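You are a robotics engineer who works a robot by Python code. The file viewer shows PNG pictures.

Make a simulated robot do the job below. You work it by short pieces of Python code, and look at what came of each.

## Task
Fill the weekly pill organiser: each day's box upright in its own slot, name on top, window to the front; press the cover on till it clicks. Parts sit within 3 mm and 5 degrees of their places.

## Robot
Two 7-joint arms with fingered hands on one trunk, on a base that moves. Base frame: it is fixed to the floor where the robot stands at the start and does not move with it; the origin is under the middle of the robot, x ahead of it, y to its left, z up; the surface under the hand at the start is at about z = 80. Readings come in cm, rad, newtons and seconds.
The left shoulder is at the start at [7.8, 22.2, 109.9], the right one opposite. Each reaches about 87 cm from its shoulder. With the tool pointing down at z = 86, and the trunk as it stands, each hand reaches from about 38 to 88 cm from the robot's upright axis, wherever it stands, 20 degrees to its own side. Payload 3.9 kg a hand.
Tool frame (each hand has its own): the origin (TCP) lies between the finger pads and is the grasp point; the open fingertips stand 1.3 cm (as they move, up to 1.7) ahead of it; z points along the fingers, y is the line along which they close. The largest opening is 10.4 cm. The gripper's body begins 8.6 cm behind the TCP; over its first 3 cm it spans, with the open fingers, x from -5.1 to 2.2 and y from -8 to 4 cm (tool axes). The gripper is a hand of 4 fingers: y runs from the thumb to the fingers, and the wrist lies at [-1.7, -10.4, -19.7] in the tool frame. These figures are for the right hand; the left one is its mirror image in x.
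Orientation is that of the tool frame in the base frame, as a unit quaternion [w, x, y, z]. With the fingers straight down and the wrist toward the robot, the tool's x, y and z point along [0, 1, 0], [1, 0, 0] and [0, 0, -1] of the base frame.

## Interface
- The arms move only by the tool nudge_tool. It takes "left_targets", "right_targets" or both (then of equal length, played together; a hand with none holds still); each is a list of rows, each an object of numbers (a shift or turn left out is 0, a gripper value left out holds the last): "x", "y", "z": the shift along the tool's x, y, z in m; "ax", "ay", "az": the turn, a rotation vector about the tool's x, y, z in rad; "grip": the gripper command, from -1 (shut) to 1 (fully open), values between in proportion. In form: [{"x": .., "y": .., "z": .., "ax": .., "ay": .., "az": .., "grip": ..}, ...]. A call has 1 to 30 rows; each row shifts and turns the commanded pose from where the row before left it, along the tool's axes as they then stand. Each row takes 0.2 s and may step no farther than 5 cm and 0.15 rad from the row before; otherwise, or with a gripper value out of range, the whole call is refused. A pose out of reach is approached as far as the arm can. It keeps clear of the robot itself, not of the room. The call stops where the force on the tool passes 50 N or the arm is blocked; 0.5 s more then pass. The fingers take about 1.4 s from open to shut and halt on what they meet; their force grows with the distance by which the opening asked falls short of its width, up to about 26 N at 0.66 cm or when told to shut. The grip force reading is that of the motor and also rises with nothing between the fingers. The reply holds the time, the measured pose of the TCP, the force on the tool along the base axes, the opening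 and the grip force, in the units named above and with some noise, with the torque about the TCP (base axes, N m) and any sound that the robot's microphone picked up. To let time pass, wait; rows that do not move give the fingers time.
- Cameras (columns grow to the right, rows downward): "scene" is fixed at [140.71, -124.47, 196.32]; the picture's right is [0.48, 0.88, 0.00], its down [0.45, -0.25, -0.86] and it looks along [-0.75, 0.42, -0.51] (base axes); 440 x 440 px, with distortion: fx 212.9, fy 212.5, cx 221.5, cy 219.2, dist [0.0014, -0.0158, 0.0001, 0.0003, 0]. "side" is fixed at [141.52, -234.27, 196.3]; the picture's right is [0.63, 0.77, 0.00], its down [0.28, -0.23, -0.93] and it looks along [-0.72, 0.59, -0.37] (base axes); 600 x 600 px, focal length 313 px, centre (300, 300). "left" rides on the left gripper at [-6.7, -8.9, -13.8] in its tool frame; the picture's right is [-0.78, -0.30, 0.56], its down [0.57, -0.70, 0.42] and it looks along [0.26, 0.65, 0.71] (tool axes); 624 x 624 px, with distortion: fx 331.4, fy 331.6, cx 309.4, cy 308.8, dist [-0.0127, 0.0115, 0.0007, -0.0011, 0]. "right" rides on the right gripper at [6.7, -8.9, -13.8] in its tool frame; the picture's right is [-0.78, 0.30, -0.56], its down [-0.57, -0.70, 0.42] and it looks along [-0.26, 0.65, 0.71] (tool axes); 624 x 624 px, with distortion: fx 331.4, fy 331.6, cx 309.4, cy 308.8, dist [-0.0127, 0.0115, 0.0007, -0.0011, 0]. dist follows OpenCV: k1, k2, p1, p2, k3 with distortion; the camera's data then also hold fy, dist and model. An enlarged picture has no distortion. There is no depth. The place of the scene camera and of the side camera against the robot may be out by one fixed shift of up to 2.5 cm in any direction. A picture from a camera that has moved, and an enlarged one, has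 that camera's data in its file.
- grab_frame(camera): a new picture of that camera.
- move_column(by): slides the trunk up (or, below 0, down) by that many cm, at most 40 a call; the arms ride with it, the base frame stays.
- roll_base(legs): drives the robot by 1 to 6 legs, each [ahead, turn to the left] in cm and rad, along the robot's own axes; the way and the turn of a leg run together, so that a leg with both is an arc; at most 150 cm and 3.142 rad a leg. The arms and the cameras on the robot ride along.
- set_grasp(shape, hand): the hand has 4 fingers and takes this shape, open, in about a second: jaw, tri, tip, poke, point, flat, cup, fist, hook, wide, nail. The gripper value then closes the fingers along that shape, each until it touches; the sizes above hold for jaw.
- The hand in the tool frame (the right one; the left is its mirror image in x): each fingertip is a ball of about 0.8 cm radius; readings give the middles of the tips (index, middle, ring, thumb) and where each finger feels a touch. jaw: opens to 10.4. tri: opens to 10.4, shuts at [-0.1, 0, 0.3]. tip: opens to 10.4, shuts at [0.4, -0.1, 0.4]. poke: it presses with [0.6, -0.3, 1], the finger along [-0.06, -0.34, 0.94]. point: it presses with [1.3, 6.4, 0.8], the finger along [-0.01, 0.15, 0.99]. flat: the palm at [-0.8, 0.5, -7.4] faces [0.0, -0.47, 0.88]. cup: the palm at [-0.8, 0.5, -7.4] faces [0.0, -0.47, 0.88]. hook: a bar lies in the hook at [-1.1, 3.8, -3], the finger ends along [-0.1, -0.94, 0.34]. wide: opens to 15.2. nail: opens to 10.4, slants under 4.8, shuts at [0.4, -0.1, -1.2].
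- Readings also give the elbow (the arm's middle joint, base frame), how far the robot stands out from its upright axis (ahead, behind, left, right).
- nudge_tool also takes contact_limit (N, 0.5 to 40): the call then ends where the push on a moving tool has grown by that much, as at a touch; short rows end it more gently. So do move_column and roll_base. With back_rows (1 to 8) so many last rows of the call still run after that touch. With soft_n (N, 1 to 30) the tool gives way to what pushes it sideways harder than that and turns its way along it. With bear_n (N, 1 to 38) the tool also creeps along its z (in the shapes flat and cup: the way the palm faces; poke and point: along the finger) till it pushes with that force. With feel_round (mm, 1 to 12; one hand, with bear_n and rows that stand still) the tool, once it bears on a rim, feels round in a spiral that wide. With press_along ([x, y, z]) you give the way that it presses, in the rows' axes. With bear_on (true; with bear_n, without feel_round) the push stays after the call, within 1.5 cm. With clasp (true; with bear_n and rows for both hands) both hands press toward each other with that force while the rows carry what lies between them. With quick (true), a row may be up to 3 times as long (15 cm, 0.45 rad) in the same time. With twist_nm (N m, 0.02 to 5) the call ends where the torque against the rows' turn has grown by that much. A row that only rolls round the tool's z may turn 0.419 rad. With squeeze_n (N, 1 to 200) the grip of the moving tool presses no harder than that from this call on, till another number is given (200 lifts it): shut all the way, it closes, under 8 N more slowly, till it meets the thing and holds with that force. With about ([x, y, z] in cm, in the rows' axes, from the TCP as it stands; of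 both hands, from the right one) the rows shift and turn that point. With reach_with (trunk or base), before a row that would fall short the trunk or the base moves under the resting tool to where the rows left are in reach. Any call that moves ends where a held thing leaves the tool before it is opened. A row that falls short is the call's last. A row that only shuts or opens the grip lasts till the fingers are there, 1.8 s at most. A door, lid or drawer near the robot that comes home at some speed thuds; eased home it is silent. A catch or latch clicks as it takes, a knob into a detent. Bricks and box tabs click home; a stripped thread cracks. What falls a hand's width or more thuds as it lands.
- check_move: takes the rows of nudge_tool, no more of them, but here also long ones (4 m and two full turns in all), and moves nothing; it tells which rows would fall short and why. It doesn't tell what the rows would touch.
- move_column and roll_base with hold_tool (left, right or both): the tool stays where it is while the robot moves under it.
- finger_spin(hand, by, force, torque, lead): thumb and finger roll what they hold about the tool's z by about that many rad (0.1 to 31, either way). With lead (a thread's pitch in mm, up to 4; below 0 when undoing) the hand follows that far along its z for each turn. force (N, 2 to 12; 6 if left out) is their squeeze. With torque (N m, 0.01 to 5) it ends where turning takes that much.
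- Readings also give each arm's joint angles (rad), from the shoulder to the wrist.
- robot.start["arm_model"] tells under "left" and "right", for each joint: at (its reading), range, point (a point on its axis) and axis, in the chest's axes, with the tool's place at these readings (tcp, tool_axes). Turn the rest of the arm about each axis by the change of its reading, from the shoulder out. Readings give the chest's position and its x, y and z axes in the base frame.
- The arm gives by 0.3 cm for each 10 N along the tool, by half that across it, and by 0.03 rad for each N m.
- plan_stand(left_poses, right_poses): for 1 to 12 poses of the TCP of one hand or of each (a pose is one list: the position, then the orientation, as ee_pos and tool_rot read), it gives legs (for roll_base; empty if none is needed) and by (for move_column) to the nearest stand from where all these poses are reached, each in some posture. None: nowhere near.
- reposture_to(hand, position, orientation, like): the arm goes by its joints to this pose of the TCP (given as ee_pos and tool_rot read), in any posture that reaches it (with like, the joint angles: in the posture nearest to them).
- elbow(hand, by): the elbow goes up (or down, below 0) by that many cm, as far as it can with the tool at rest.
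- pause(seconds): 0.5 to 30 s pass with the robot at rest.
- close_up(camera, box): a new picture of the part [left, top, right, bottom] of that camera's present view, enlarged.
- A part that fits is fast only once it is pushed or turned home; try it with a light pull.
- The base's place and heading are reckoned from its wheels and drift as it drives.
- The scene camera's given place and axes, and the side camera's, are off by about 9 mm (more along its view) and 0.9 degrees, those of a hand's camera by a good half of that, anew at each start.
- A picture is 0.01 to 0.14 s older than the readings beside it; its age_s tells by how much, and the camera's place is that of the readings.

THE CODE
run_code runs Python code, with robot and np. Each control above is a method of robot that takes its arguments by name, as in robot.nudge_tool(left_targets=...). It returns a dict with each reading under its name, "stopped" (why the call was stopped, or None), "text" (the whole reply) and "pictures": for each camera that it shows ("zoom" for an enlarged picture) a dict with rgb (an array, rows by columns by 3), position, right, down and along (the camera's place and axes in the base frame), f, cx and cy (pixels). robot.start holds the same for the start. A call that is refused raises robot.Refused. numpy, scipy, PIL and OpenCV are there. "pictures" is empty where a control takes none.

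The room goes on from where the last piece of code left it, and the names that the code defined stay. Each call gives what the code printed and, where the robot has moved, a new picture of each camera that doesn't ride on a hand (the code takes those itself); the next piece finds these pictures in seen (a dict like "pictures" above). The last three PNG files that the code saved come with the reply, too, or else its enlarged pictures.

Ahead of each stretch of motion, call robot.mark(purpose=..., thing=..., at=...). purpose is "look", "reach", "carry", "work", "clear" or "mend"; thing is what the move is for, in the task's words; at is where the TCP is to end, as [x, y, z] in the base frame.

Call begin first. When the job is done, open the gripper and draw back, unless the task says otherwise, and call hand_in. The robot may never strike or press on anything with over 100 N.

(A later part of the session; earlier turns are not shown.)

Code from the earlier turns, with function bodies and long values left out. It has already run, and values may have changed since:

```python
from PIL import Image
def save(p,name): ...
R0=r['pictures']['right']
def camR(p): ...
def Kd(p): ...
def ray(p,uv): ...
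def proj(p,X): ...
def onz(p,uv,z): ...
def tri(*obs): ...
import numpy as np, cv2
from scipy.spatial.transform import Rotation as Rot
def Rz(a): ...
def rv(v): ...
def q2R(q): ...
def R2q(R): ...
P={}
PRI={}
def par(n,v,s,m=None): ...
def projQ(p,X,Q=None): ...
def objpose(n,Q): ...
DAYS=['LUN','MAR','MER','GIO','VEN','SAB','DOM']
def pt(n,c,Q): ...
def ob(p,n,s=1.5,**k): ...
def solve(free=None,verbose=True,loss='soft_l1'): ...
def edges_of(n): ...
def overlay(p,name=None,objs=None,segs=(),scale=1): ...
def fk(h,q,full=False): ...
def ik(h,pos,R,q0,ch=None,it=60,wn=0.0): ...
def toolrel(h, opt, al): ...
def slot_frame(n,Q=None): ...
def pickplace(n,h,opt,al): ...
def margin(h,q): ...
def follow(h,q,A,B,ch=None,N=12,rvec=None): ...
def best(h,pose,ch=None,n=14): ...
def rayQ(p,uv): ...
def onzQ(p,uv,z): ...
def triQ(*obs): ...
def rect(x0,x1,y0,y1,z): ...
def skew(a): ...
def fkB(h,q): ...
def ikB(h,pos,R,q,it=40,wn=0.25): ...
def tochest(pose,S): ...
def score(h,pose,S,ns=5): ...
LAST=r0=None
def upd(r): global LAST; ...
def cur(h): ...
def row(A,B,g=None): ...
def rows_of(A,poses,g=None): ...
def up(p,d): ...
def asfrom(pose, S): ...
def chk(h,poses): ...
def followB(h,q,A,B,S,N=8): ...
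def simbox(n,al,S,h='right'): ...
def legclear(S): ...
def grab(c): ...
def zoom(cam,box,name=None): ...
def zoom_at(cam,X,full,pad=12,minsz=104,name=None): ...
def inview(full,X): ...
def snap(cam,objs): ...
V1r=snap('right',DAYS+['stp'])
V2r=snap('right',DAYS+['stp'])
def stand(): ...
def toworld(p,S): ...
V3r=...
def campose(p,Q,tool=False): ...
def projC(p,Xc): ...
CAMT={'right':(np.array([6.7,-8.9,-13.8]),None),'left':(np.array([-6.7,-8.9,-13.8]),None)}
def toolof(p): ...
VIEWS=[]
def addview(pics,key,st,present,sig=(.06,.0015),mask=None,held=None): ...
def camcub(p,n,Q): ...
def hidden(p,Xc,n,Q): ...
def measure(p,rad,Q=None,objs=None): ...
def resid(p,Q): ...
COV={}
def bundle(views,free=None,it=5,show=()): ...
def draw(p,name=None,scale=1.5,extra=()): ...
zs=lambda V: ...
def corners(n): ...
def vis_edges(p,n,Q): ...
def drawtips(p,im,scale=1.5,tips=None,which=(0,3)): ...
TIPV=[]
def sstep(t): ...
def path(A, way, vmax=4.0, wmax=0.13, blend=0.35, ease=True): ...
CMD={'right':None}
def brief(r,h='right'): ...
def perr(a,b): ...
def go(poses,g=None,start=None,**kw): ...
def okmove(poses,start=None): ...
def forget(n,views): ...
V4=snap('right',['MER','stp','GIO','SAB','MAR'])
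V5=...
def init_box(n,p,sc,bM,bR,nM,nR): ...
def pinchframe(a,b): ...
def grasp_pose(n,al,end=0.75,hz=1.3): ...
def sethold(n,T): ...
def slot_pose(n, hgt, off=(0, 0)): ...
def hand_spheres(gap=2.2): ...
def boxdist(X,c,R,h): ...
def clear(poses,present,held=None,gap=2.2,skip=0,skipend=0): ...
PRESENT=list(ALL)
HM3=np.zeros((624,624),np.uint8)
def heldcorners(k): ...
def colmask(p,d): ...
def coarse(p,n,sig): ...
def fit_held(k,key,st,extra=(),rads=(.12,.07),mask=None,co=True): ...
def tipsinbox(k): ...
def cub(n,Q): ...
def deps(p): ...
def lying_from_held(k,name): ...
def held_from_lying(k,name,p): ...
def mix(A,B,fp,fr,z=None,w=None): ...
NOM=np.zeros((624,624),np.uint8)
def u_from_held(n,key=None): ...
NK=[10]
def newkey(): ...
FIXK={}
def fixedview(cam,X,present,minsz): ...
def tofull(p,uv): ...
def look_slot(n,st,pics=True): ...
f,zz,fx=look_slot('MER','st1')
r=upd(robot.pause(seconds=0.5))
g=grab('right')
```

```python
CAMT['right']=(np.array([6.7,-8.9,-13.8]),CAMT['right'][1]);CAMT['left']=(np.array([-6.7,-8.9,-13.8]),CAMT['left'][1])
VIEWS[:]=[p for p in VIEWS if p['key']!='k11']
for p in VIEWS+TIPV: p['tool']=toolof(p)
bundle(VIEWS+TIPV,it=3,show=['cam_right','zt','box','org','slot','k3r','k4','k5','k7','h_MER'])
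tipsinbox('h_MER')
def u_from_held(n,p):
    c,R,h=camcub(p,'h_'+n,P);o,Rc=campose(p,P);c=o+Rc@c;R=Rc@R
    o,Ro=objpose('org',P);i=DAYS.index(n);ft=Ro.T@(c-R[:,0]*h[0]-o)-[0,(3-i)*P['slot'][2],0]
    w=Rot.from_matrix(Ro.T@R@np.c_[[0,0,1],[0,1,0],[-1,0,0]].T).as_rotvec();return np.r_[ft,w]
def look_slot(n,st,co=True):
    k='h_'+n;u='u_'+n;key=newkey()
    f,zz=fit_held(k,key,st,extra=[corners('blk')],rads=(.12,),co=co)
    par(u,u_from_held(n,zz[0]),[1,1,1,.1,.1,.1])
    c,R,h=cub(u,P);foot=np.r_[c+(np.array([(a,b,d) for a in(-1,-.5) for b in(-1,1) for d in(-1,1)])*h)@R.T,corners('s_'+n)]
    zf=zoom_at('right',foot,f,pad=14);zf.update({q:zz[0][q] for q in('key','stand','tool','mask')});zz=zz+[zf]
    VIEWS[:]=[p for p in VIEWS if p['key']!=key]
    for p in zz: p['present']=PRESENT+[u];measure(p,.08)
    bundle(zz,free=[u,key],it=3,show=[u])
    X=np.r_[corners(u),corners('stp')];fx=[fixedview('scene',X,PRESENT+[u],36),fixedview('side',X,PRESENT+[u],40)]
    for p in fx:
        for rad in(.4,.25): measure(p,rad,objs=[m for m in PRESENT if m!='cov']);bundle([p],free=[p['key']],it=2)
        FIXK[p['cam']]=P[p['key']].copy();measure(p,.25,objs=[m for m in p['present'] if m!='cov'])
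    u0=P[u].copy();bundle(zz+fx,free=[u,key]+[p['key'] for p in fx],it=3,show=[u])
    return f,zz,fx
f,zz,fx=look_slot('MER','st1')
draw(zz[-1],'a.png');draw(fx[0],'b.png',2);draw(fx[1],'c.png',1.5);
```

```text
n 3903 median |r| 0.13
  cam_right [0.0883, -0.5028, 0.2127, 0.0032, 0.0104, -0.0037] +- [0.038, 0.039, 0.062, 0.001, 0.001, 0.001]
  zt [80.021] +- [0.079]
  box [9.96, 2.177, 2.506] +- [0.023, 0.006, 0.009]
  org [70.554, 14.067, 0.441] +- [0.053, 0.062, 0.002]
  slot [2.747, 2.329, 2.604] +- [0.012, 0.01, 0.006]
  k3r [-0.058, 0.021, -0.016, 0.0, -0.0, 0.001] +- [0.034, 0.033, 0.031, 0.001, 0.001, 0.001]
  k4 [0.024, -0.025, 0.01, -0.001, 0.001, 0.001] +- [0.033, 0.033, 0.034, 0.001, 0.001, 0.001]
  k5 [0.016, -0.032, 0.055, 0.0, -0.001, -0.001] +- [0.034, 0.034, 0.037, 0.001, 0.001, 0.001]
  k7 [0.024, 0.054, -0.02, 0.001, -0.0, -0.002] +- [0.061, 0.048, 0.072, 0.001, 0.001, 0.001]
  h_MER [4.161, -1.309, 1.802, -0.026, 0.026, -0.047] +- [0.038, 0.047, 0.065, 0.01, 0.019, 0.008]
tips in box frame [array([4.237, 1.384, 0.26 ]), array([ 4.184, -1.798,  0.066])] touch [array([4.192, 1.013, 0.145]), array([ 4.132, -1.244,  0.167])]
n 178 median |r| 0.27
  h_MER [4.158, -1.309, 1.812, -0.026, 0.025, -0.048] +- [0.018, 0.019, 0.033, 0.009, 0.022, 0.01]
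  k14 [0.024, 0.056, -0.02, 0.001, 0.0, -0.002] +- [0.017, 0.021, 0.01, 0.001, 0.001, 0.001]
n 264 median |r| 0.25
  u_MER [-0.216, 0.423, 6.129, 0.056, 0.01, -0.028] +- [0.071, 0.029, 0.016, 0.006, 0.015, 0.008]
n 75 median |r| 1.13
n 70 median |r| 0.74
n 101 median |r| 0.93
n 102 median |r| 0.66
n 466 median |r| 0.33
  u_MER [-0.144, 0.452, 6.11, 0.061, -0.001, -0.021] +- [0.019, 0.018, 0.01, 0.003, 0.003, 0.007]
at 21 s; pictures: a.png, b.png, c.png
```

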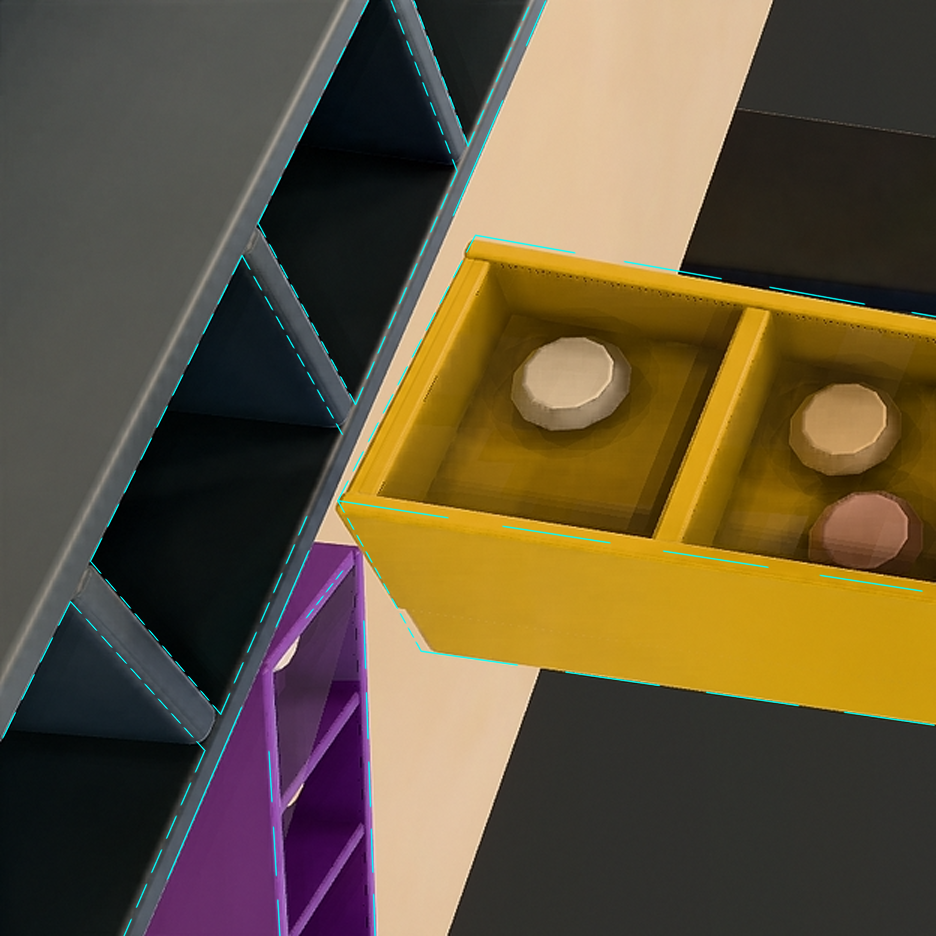

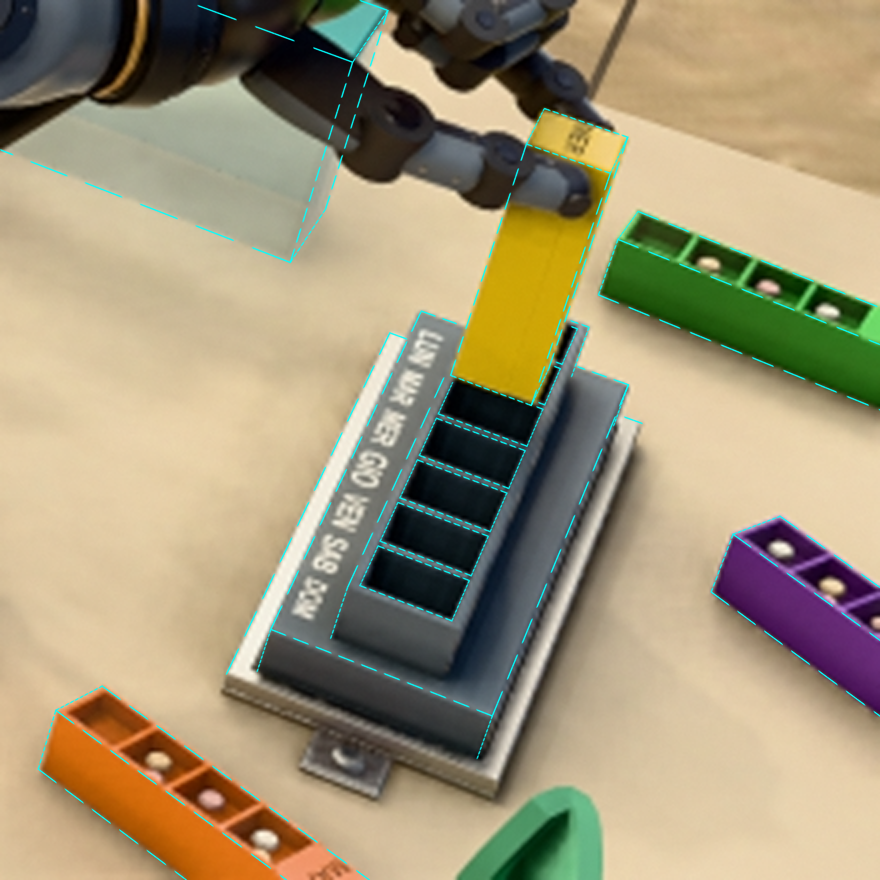

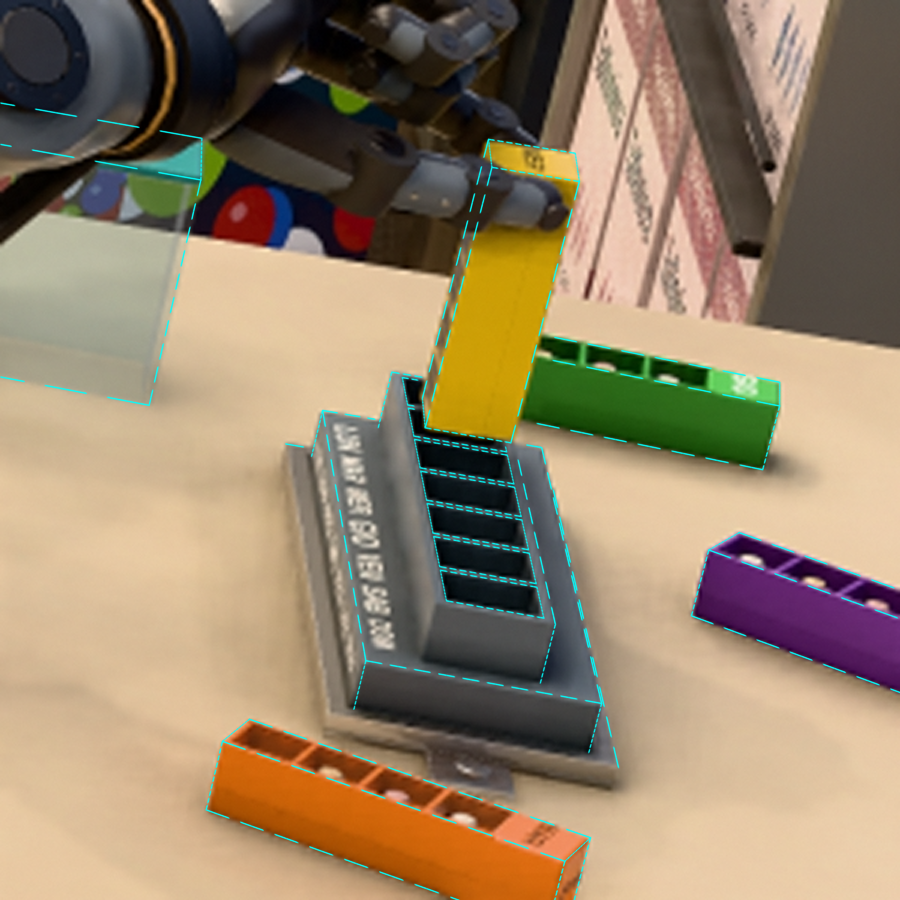

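```python
def corrected(n,hgt,off=(0,0),A=None,p=None):
    # commanded pose that takes the measured box to the slot's axis, foot hgt over the rim
    A=A or CMD['right'];u='u_'+n;c,R,h=cub(u,P);Q=dict(P);Q[u]=np.array([off[0],off[1],P['blk'][2]+hgt,0,0,0]);c2,R2,_=cub(u,Q)
    dR=R2@R.T;return c2+dR@(A[0]-c),dR@A[1]
B=corrected('MER',0.35);print(perr(B,CMD['right']))
r=go(path(CMD['right'],[B],vmax=.5,wmax=.04,ease=False))
```

```text
(array([ 0.08,  0.2 , -0.96]), array([-0.056, -0.025,  0.021]))
t 21.9 stop None pos [69.18, 16.61, 95.04] F [-0.6, -0.1, -0.6] gap 1.38 grip 16.0 q [0.72, 0.18, -1.26, 1.19, 0.08, 0.2, -0.49]
    right_touch : [[0.78, 0.67, 0.42], None, None, [0.2, -1.38, 0.26]]
    right joints allow a turn about the tool's z of : [0.698, -1.396]
   err [-0.01  0.12  0.02] [-0.     0.002 -0.007]
at 22 s; pictures: scene, side
```

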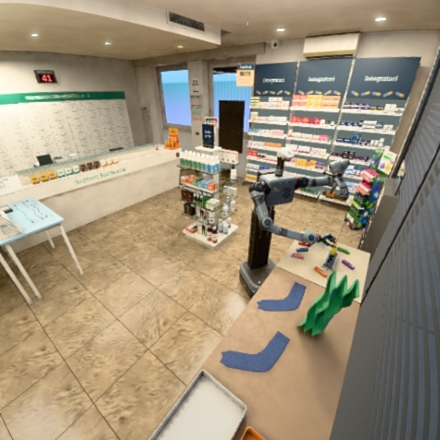

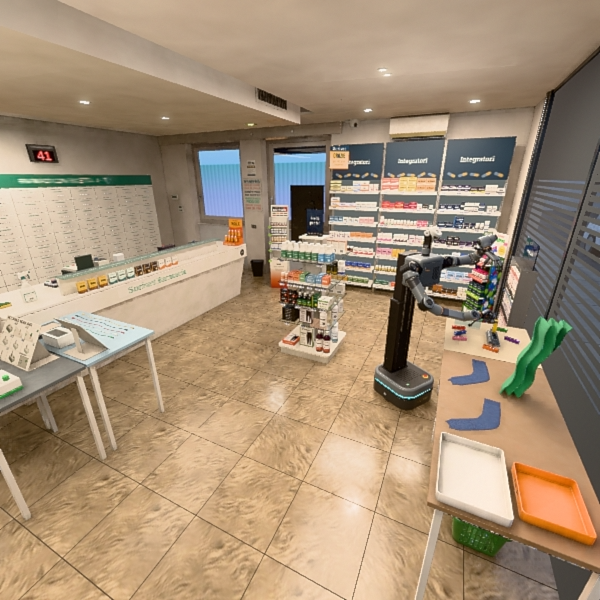

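```python
f,zz,fx=look_slot('MER','st1',co=False)
draw(zz[-1],'a.png');
```

```text
n 140 median |r| 0.34
  h_MER [4.187, -1.278, 1.848, -0.009, 0.016, -0.041] +- [0.019, 0.025, 0.041, 0.016, 0.019, 0.008]
  k17 [-0.016, 0.03, -0.021, 0.001, -0.003, -0.0] +- [0.018, 0.018, 0.01, 0.001, 0.001, 0.001]
n 192 median |r| 0.26
  u_MER [-0.004, -0.07, 5.173, -0.022, 0.022, -0.014] +- [0.077, 0.032, 0.019, 0.008, 0.017, 0.016]
n 80 median |r| 1.07
n 73 median |r| 0.71
n 103 median |r| 0.72
n 101 median |r| 0.59
n 394 median |r| 0.43
  u_MER [-0.007, -0.07, 5.173, -0.018, 0.014, -0.016] +- [0.023, 0.022, 0.014, 0.004, 0.004, 0.011]
at 22 s; pictures: a.png
```

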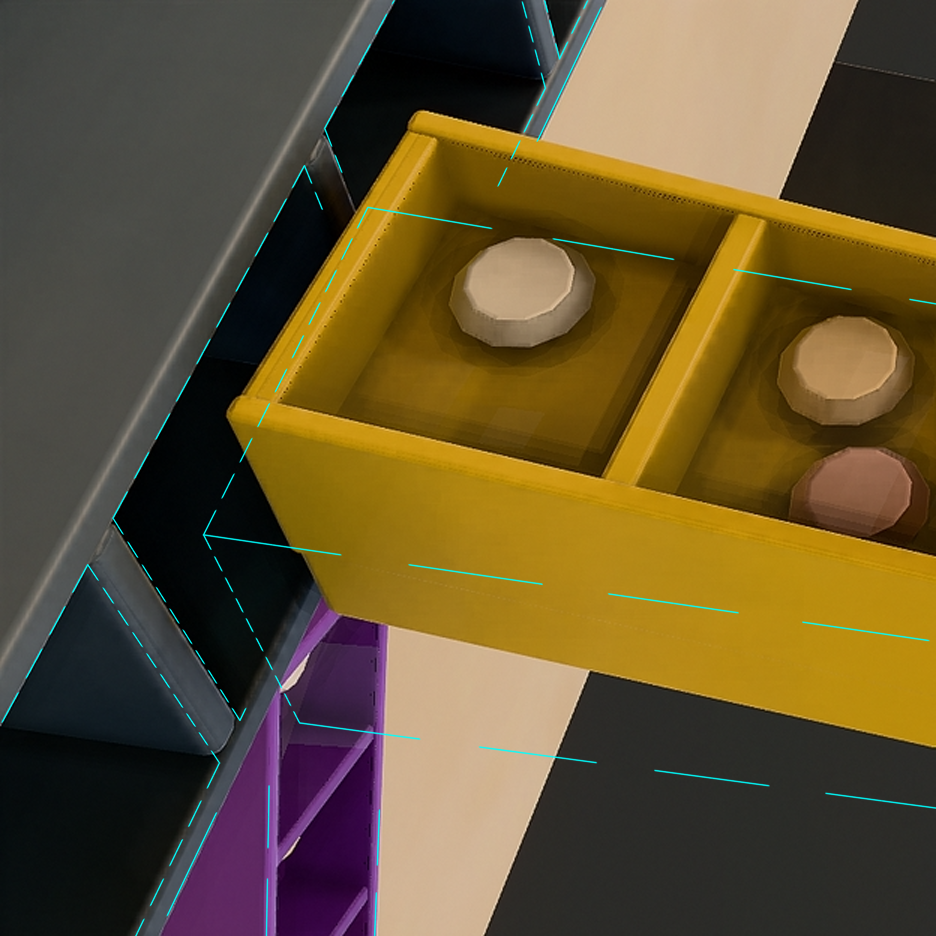

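```python
print(LAST['right_fingertips'])
f,zz,fx=look_slot('MER','st1',co=True);tipsinbox('h_MER')
draw(zz[-1],'a.png');Image.fromarray(drawtips(zz[0],draw(zz[0]))).save('b.png');draw(fx[0],'c.png',2);
```

```text
[[0.74, 1.16, 0.34], [-1.1, -0.21, -5.69], [-2.96, -0.42, -6.5], [0.08, -2.04, 0.34]]
n 178 median |r| 0.3
  h_MER [4.314, -1.023, 1.802, -0.044, 0.051, -0.114] +- [0.017, 0.02, 0.034, 0.01, 0.02, 0.01]
  k20 [-0.017, 0.029, -0.02, 0.001, -0.003, -0.0] +- [0.018, 0.018, 0.01, 0.001, 0.001, 0.001]
n 271 median |r| 0.25
  u_MER [-0.185, 0.59, 5.138, 0.061, 0.034, -0.036] +- [0.065, 0.029, 0.016, 0.007, 0.015, 0.008]
n 82 median |r| 1.11
n 71 median |r| 0.71
n 99 median |r| 0.73
n 98 median |r| 0.58
n 475 median |r| 0.34
  u_MER [-0.091, 0.63, 5.115, 0.07, 0.016, -0.03] +- [0.02, 0.018, 0.01, 0.003, 0.004, 0.007]
tips in box frame [array([4.213, 1.348, 0.338]), array([ 4.178, -1.908,  0.061])] touch [array([4.052, 0.882, 0.263]), array([ 4.224, -1.246,  0.189])]
at 22 s; pictures: a.png, b.png, c.png
```

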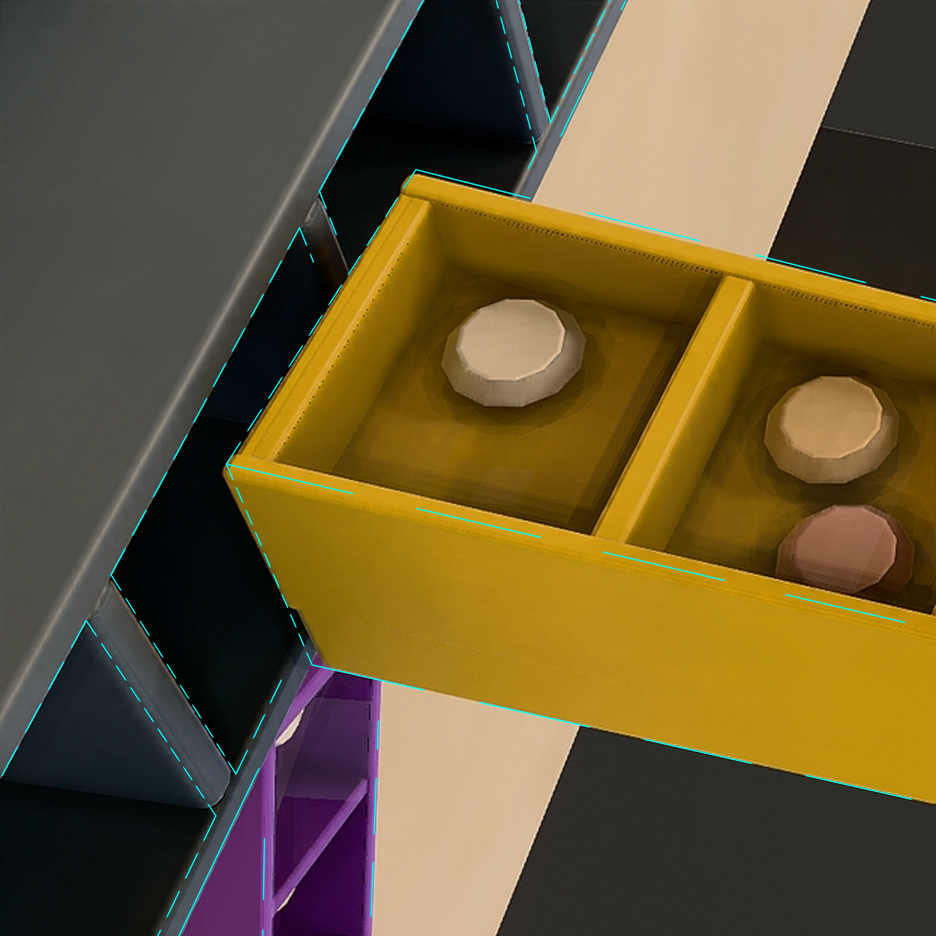

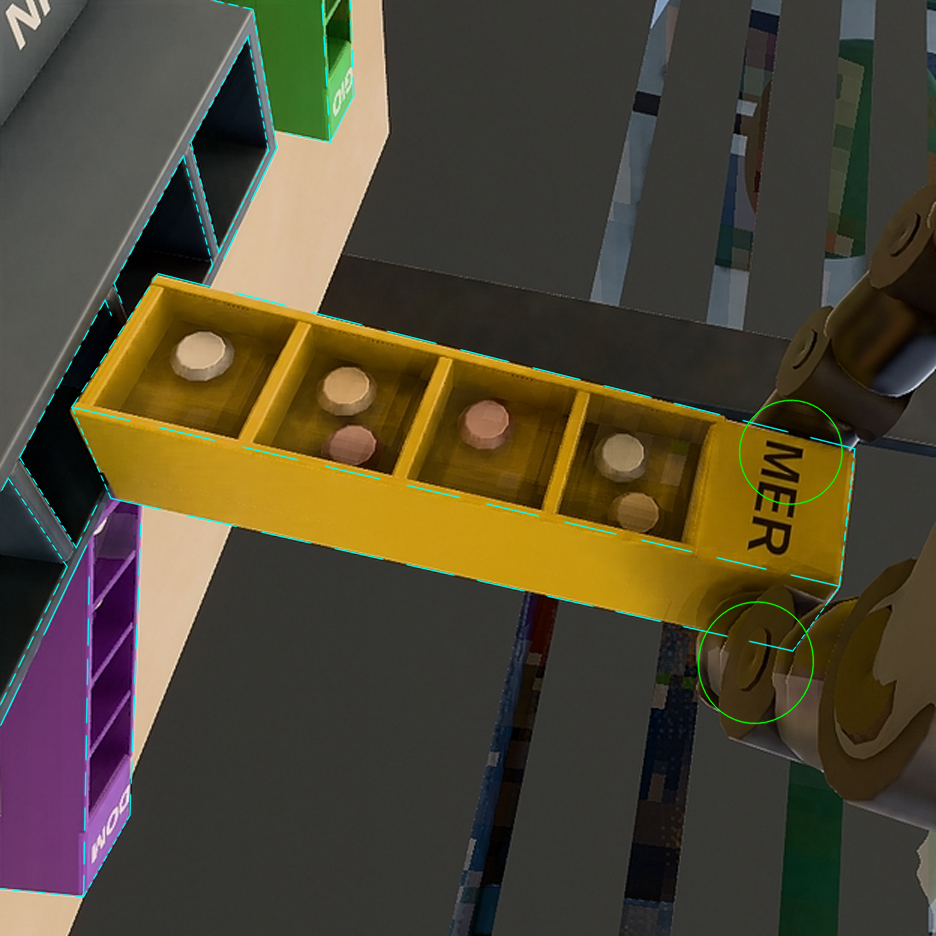

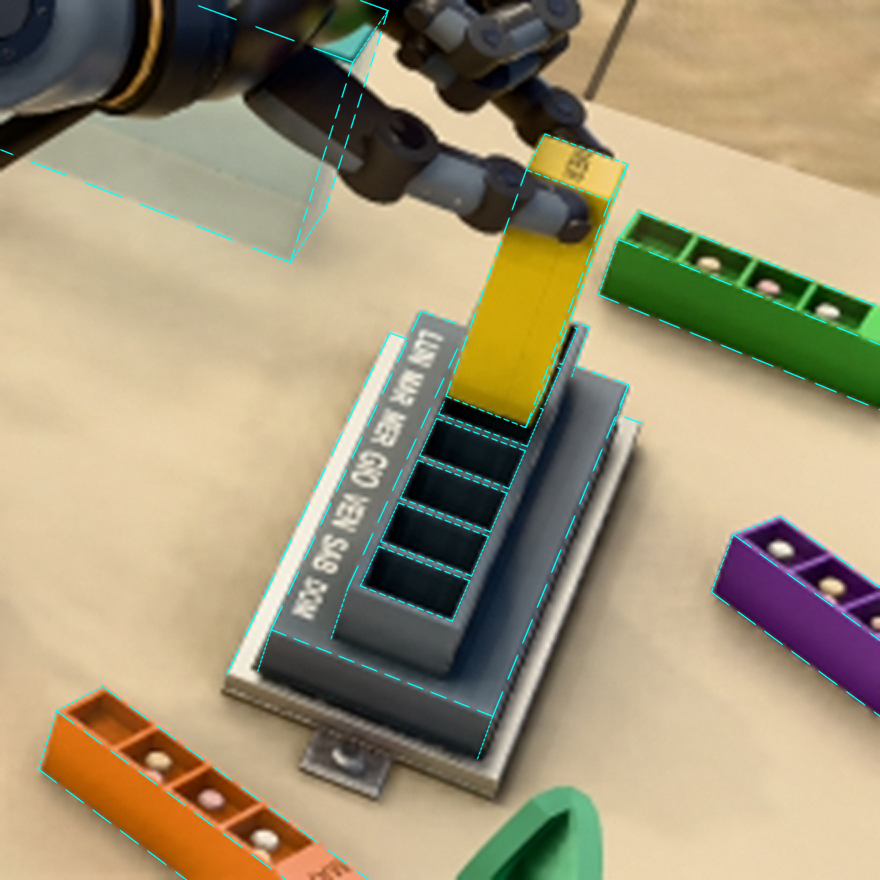

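```python
def quick_held(k,co=True):
    f=grab('right');z=zoom_at('right',heldcorners(k),f,pad=22);z.update(key=None,stand=None,tool=toolof(z),mask=HM3,present=[k])
    if co: coarse(z,k,np.array([.3,.3,.3,.05,.05,.1]))
    for rad in(.12,.07): measure(z,rad);bundle([z],free=[k],it=3)
    c,R,h=cub(k,P);print('held',np.round(P[k],3),'foot in tool',c-R[:,0]*h[0],'tips',LAST['right_fingertips'][0],LAST['right_fingertips'][3]);return z
quick_held('h_MER',False)
r=upd(robot.pause(seconds=1.5));brief(r)
quick_held('h_MER');
```

```text
n 57 median |r| 0.38
n 47 median |r| 0.3
held [ 4.308 -1.029  1.79  -0.04   0.058 -0.108] foot in tool [ 8.959 -2.067  3.236] tips [0.74, 1.16, 0.34] [0.08, -2.04, 0.34]
t 23.4 stop None pos [69.16, 16.6, 95.03] F [-0.1, -0.1, 0.3] gap 1.38 grip 16.2 q [0.72, 0.18, -1.26, 1.19, 0.08, 0.2, -0.49]
    left_mean force : [0.0, -0.05, -0.02]
    right_mean force : [0.02, 0.1, -0.07]
    right_touch : [[0.7, 0.66, 0.44], None, None, [0.09, -1.41, 0.31]]
n 55 median |r| 0.33
n 38 median |r| 0.13
held [ 4.233 -1.176  1.78  -0.009  0.026 -0.088] foot in tool [ 8.814 -2.315  3.367] tips [0.74, 1.16, 0.34] [-0.03, -2.06, 0.29]
at 23 s; pictures: scene, side, 167_zoom.png, 170_zoom.png
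```

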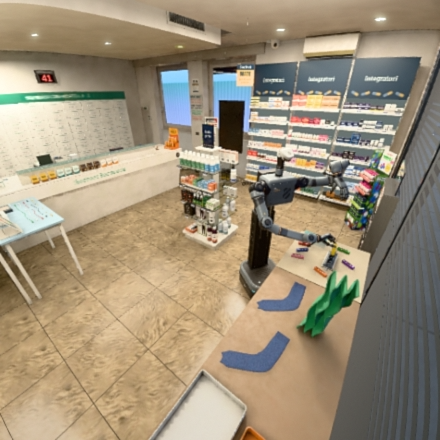

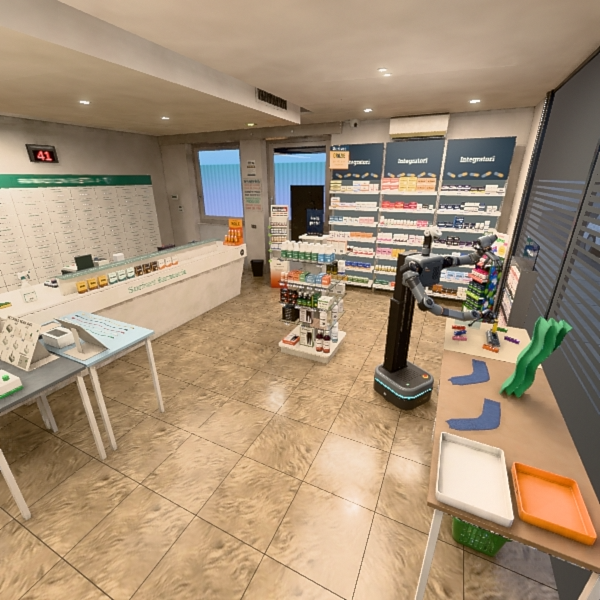

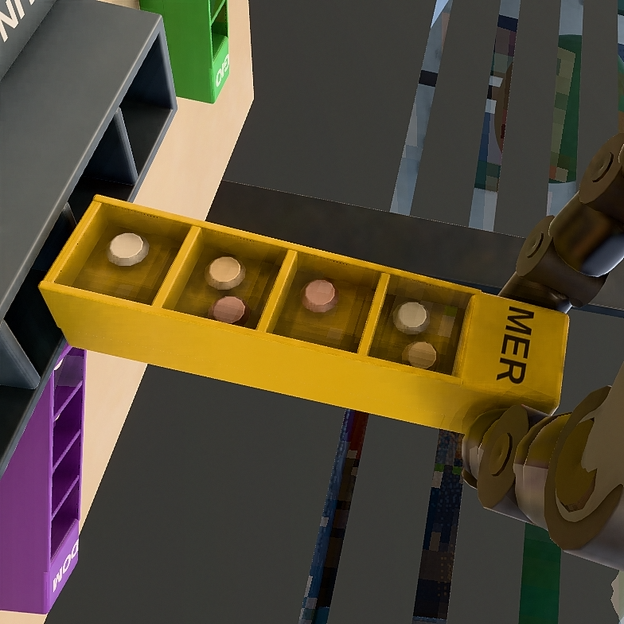

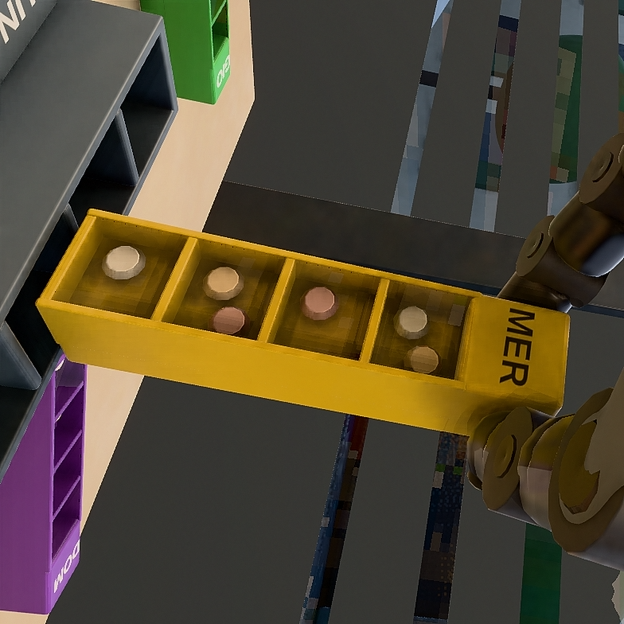

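```python
def footpx(d='MER'):
    z=zoom('right',[70,300,174,404]);m=colmask(z,d);col=m[:,400];ys=np.where(col)[0];return (int(ys.min()),int(ys.max())) if len(ys) else None
for i in range(8):
    r=upd(robot.pause(seconds=0.5));print(r['t'],r['right_fingertips'][0],r['right_fingertips'][3],r['right_grasp_force'],r['right_finger_gap'],footpx())
Image.fromarray(np.zeros((8,8,3),np.uint8)).save('a.png')
```

```text
23.9 [0.74, 1.16, 0.34] [-0.03, -2.06, 0.29] 16.8 1.38 (140, 535)
24.4 [0.74, 1.16, 0.34] [-0.03, -2.06, 0.29] 16.5 1.38 (140, 535)
24.9 [0.74, 1.16, 0.34] [-0.03, -2.06, 0.29] 16.0 1.38 (140, 535)
25.4 [0.74, 1.16, 0.34] [-0.03, -2.06, 0.29] 15.7 1.38 (140, 535)
26.0 [0.74, 1.16, 0.34] [-0.03, -2.06, 0.29] 15.3 1.38 (140, 535)
26.5 [0.74, 1.16, 0.34] [-0.03, -2.06, 0.29] 16.1 1.38 (140, 535)
27.0 [0.74, 1.16, 0.34] [-0.03, -2.06, 0.29] 16.5 1.38 (140, 535)
27.5 [0.74, 1.16, 0.34] [-0.03, -2.06, 0.29] 16.1 1.38 (140, 535)
at 27 s; pictures: scene, side, a.png
```

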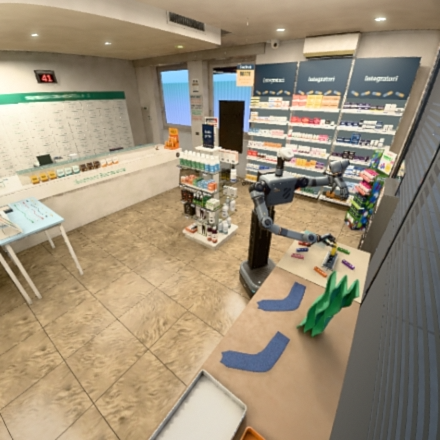

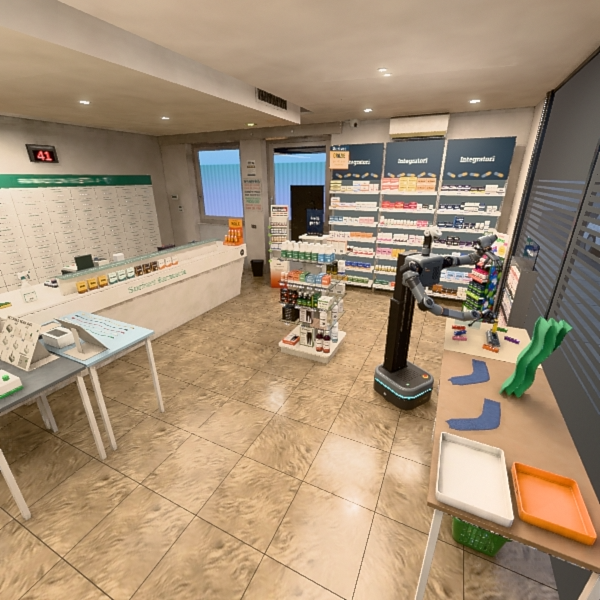

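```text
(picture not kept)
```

```python
import io,contextlib
def quiet(fn,*a,**k):
    with contextlib.redirect_stdout(io.StringIO()): return fn(*a,**k)
def look(n,st,co=True):
    out=quiet(look_slot,n,st,co);u='u_'+n;v=P[u].copy();v[2]-=P['blk'][2];print('foot fwd,left,over rim',np.round(v[:3],2),'tilt',np.round(v[3:],3),'sd',np.round(COV[u][:2],2),'thumb',LAST['right_fingertips'][3],'index',LAST['right_fingertips'][0]);return out
f,zz,fx=look('MER','st1')
B=corrected('MER',0.25);print(perr(B,CMD['right']))
r=go(path(CMD['right'],[B],vmax=.5,wmax=.025,ease=False))
```

```text
foot fwd,left,over rim [-0.06  0.33  0.35] tilt [ 0.037  0.01  -0.022] sd [0.02 0.02] thumb [-0.03, -2.06, 0.29] index [0.74, 1.16, 0.34]
(array([-0.05,  0.  , -0.1 ]), array([-0.029, -0.025,  0.022]))
t 28.2 stop None pos [69.12, 16.45, 94.82] F [0.7, -0.1, -0.1] gap 1.38 grip 15.9 q [0.75, 0.18, -1.29, 1.18, 0.08, 0.22, -0.49]
    right_touch : [[0.68, 0.69, 0.39], None, None, [0.15, -1.33, 0.33]]
    right joints allow a turn about the tool's z of : [0.698, -1.396]
   err [-0.02 -0.04 -0.1 ] [ 0.003 -0.     0.001]
at 28 s; pictures: scene, side, 192_zoom.png, 193_zoom.png, 194_zoom.png
```

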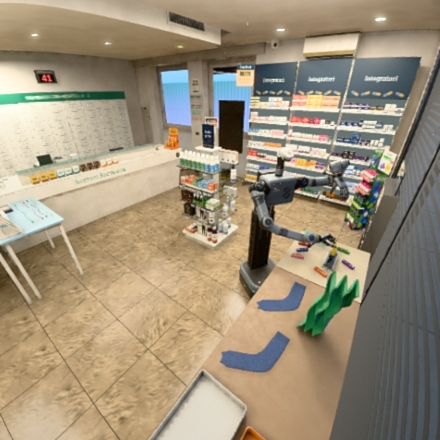

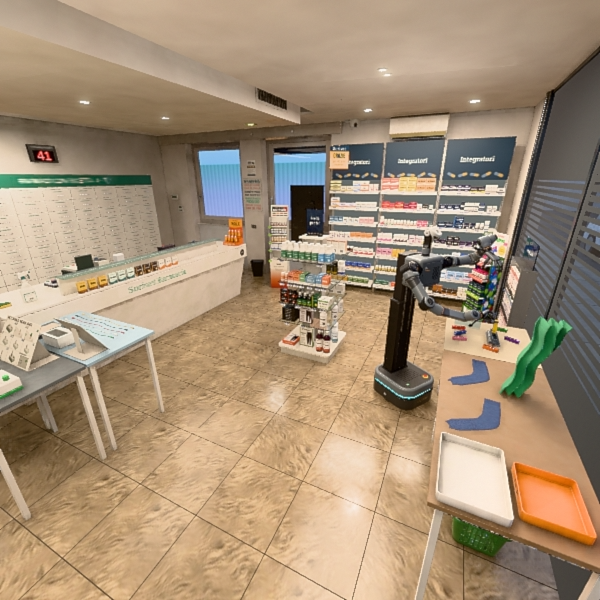

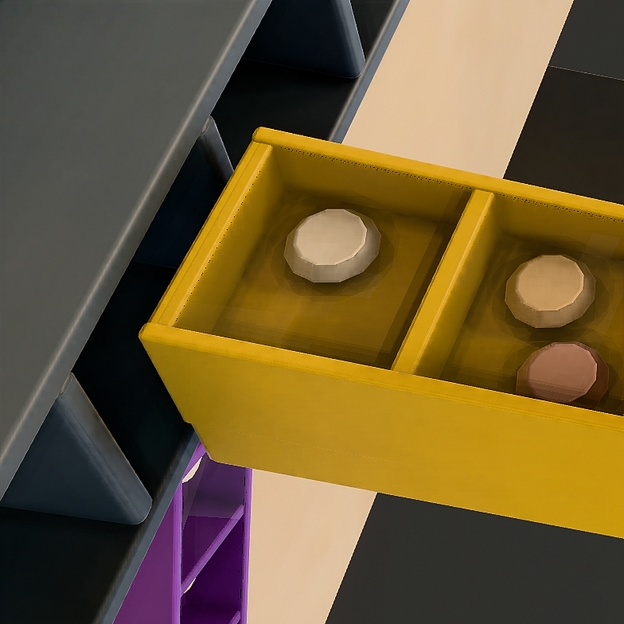

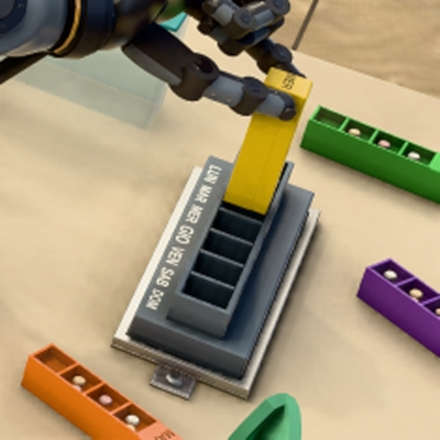

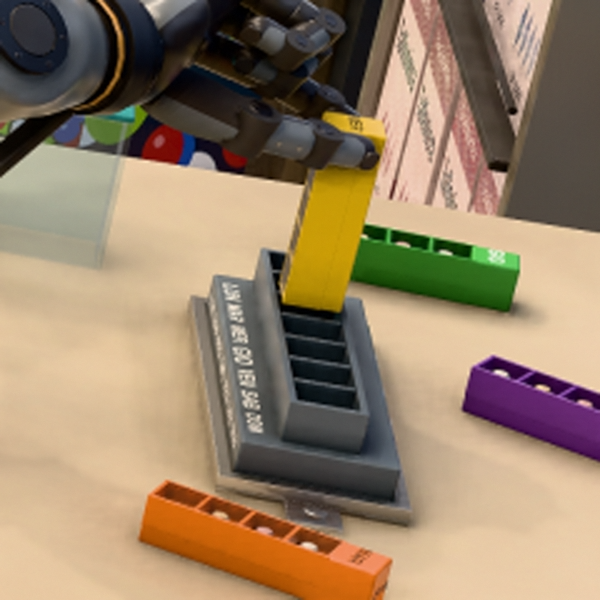

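```python
f,zz,fx=look('MER','st1');draw(zz[-1],'a.png');
```

```text
foot fwd,left,over rim [0.13 0.02 0.19] tilt [ 0.001 -0.003  0.006] sd [0.02 0.02] thumb [-0.03, -2.06, 0.29] index [0.74, 1.16, 0.34]
at 28 s; pictures: a.png
```

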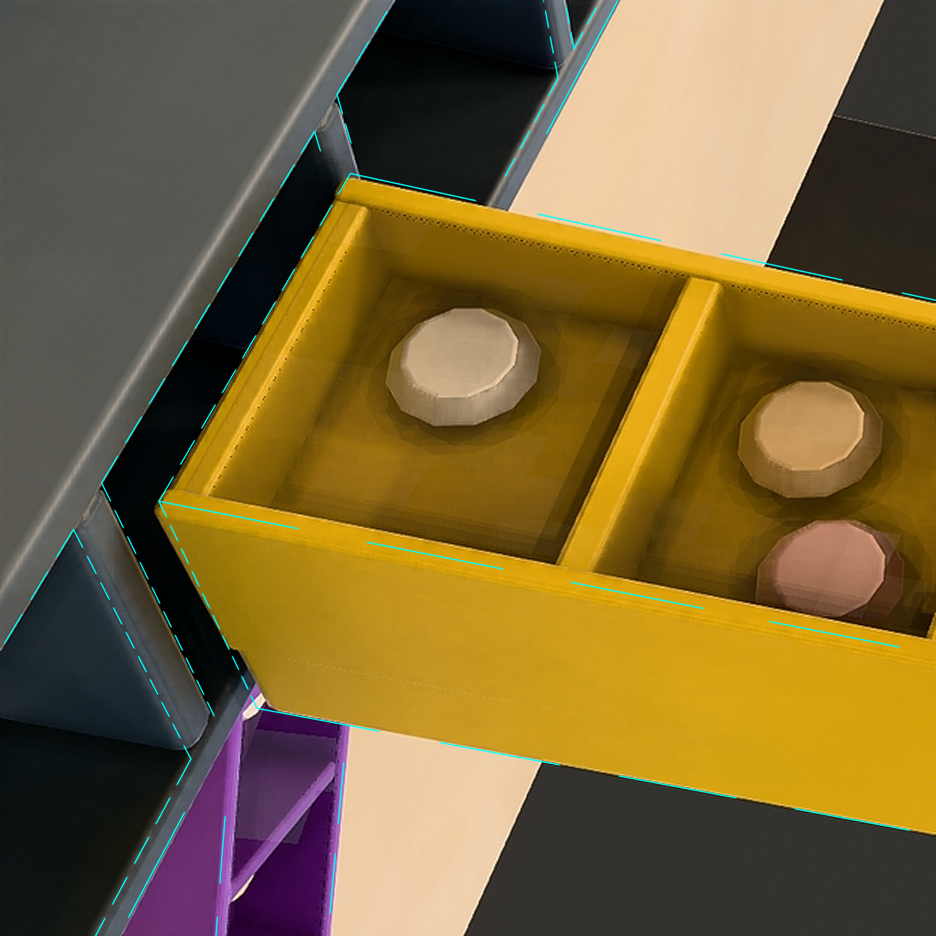

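```python
def insert(n,depth,lim=3.0):
    h0=P['u_'+n][2]-P['blk'][2];hs=[h0-.08,-.15,-.5]
    while hs[-1]>-depth+.01: hs.append(max(-depth,hs[-1]-.5))
    ps=[corrected(n,h) for h in hs];z0=cur('right')[0][2];r=go(ps,contact_limit=lim)
    print('foot now about',round(h0+cur('right')[0][2]-z0,2));return r
clear([corrected('MER',-3.8)],PRESENT)
r=insert('MER',3.95)
f=grab('right');save(f,'a.png')
```

```text
clear: {}
t 31.2 stop stopped in row 10 (right hand): the force on the tool changed by as much as was asked; the commanded pose now lies on the row's line, as far along as the tool got pos [69.0, 16.53, 90.92] F [0.6, 0.1, 1.2] gap 1.38 grip 16.0 q [0.71, 0.11, -1.28, 1.03, 0.08, 0.3, -0.55]
    right_touch : [[0.72, 0.72, 0.37], None, None, [0.13, -1.46, 0.32]]
    right joints allow a turn about the tool's z of : [0.698, -1.396]
    stopped in row 10 (right hand) : the force on the tool changed by as much as was asked; the commanded pose now lies on the row's line, as far along as the tool got
   err [-0.05  0.08  0.14] [-0.002  0.001 -0.001]
foot now about -3.71
at 31 s; pictures: scene, side, a.png
```

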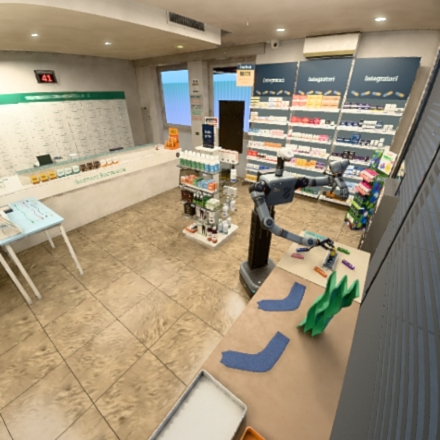

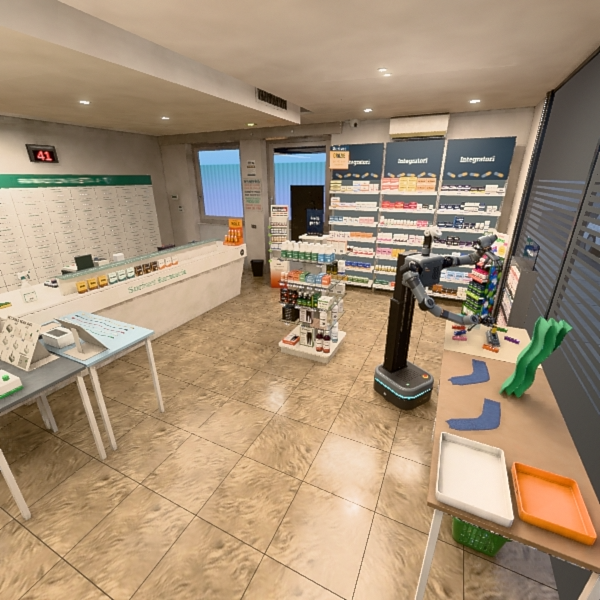

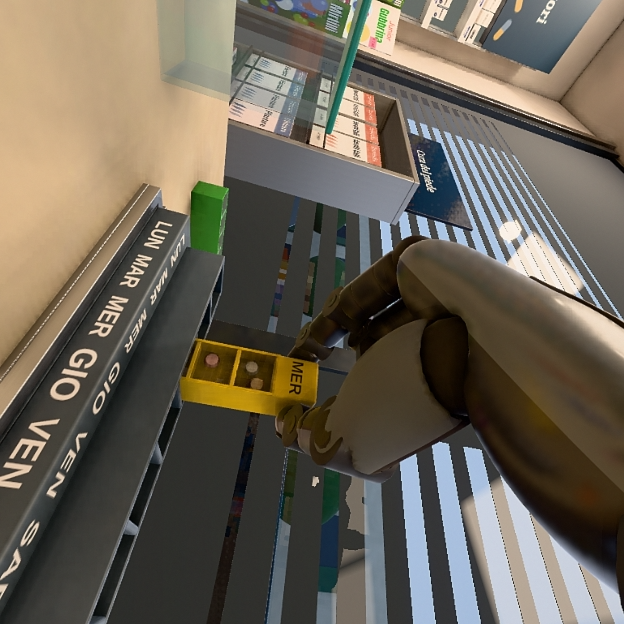

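```python
TI=np.array([0.74,1.16,0.34]);TT=np.array([-0.03,-2.06,0.29]);PF=pinchframe(TI,TT);PINCH=np.array([0.42,-0.15,0.36])
def seated(n):
    par('u_'+n,[0,0,P['blk'][2]-3.8,0,0,0],[.1,.1,1,.03,.03,.03]);PRESENT.append('u_'+n)
def fwd(): return objpose('org',P)[1][:,0]
def simq(poses):
    S=stand();q=np.array([LAST['right_joint angles']]);mm=9;ee=0
    for ps_ in poses:
        p,R=tochest(ps_,S);q,e,m,pts=ikB('right',p,R,q,it=8,wn=0.1);mm=min(mm,m[0]);ee=max(ee,e[0])
    print('sim margin',round(mm,2),'err',round(ee,2),'q end',np.round(q[0],2),'elbow',toworld(pts[0,3],S))
def plan_next(n,al,back=3.5,rise=2.0,zmid=None,A=None,fp=.5,fr=.55,w=None):
    A=A or CMD['right'] or cur('right');G=grasp_pose(n,al);pre=(G[0]-G[1][:,2]*3.2,G[1]);pre3=(G[0]-G[1][:,2]*8,G[1])
    W1=(A[0]-fwd()*back+[0,0,rise],A[1]);W2=mix(W1,pre3,fp,fr,z=zmid or max(W1[0][2],93),w=w)
    ps=path(A,[W1,W2,pre3,pre],vmax=3.5,wmax=.135,blend=.45);print(n,al,len(ps),'rows',np.round(G[0],1))
    clear(ps,PRESENT,gap=3.8,skip=2);ok=okmove(ps+[G]);simq(ps+[G]);return ps,G,ok
seated('MER')
for al in(20,12): ps,G,ok=plan_next('VEN',al)
```

```text
VEN 20 16 rows [58.2 -2.7 81.5]
clear: {('hand', 'VEN'): (1.57, 15, 0)}
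check: every row is in reach
sim margin 0.02 err 3.46 q end [ 1.21 -0.09 -2.55  0.21  0.1   1.42  1.25] elbow [ 40.593 -18.392 116.052]
VEN 12 15 rows [58.1 -2.7 81.6]
clear: {('hand', 'VEN'): (1.62, 14, 0)}
check: every row is in reach
sim margin 0.02 err 0.57 q end [ 1.41  0.09 -2.49  0.71  0.09  1.09  1.11] elbow [ 43.791 -21.931 122.31 ]
at 31 s; pictures: scene, side
```

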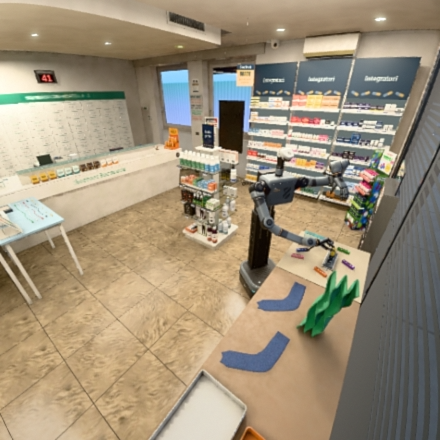

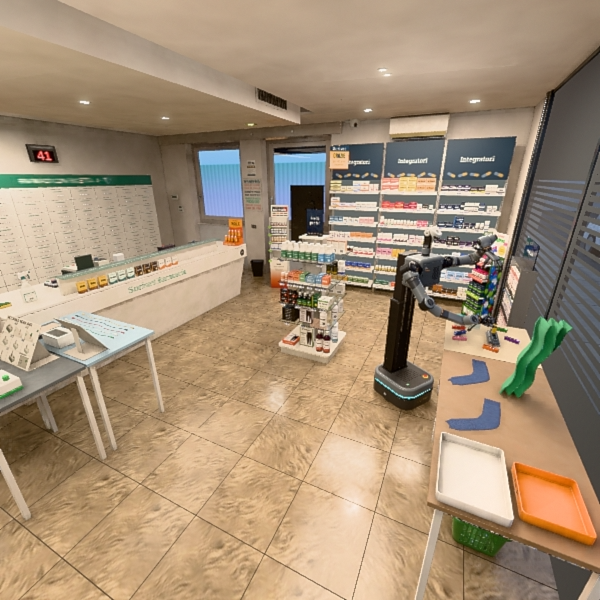

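```python
def branches(G):
    S=stand();p,R=tochest(G,S);sd=np.array([[1.1,0.5,-1.0,1.3,1.2,-1.1,0.3],[1.1,0.4,-1.3,1.2,-1.2,1.1,1.3]])
    q,e,m,pts=ikB('right',np.repeat(p,2,0),np.repeat(R,2,0),sd,it=80)
    for i in range(2): print('   ',np.round(q[i],2),'err',round(e[i],2),'m',round(m[i],2),'elbow',np.round(toworld(pts[i,3],S)))
    return q
for n,als in(('VEN',(8,14,20)),('SAB',(20,28)),('LUN',(20,28))):
    for al in als: print(n,al);branches(grasp_pose(n,al))
```

```text
VEN 8
    [ 0.96  0.26 -1.19  1.07  1.69 -1.29 -1.36] err 0.0 m 0.66 elbow [ 40. -28. 114.]
    [ 1.04  0.23 -1.45  0.64 -1.11  1.25  1.36] err 0.0 m 0.61 elbow [ 40. -26. 115.]
VEN 14
    [ 1.03  0.16 -1.22  0.89  1.73 -1.37 -1.37] err 0.0 m 0.56 elbow [ 41. -25. 115.]
    [ 1.09  0.09 -1.54  0.42 -1.02  1.35  1.34] err 0.0 m 0.38 elbow [ 41. -22. 116.]
VEN 20
    [ 1.1  -0.02 -1.22  0.56  1.76 -1.47 -1.44] err 0.0 m 0.38 elbow [ 41. -19. 116.]
    [ 1.21 -0.09 -2.55  0.21  0.09  1.42  1.25] err 3.28 m 0.02 elbow [ 41. -18. 116.]
SAB 20
    [ 0.04  0.28 -1.21  1.77 -0.51 -1.35  1.94] err 0.0 m 0.65 elbow [ 16. -29. 101.]
    [-1.13 -0.38 -0.55  1.96 -2.84  0.48  2.98] err 15.08 m 0.02 elbow [ -4.  -5. 114.]
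SAB 28
    [-0.05  0.32 -1.16  1.8  -0.57 -1.17  1.99] err 0.0 m 0.71 elbow [ 13. -30. 101.]
    [ 0.22  0.46 -1.38  1.84 -0.41 -1.28  2.25] err 0.0 m 0.68 elbow [ 20. -34. 103.]
LUN 20
    [-0.2  -0.16 -1.28  1.4  -0.88 -1.61  2.31] err 0.0 m 0.24 elbow [ 11. -15. 102.]
    [ 1.35 -0.21 -1.91  1.4  -2.24  1.59  0.03] err 0.0 m 0.19 elbow [ 41. -13. 120.]
LUN 28
    [-0.25 -0.1  -1.28  1.45 -0.97 -1.47  2.41] err 0.0 m 0.31 elbow [  9. -17. 102.]
    [ 1.34 -0.21 -1.95  1.46 -2.35  1.58  0.18] err 0.0 m 0.2 elbow [ 41. -13. 120.]
at 31 s; pictures: none, as the robot has not moved
```

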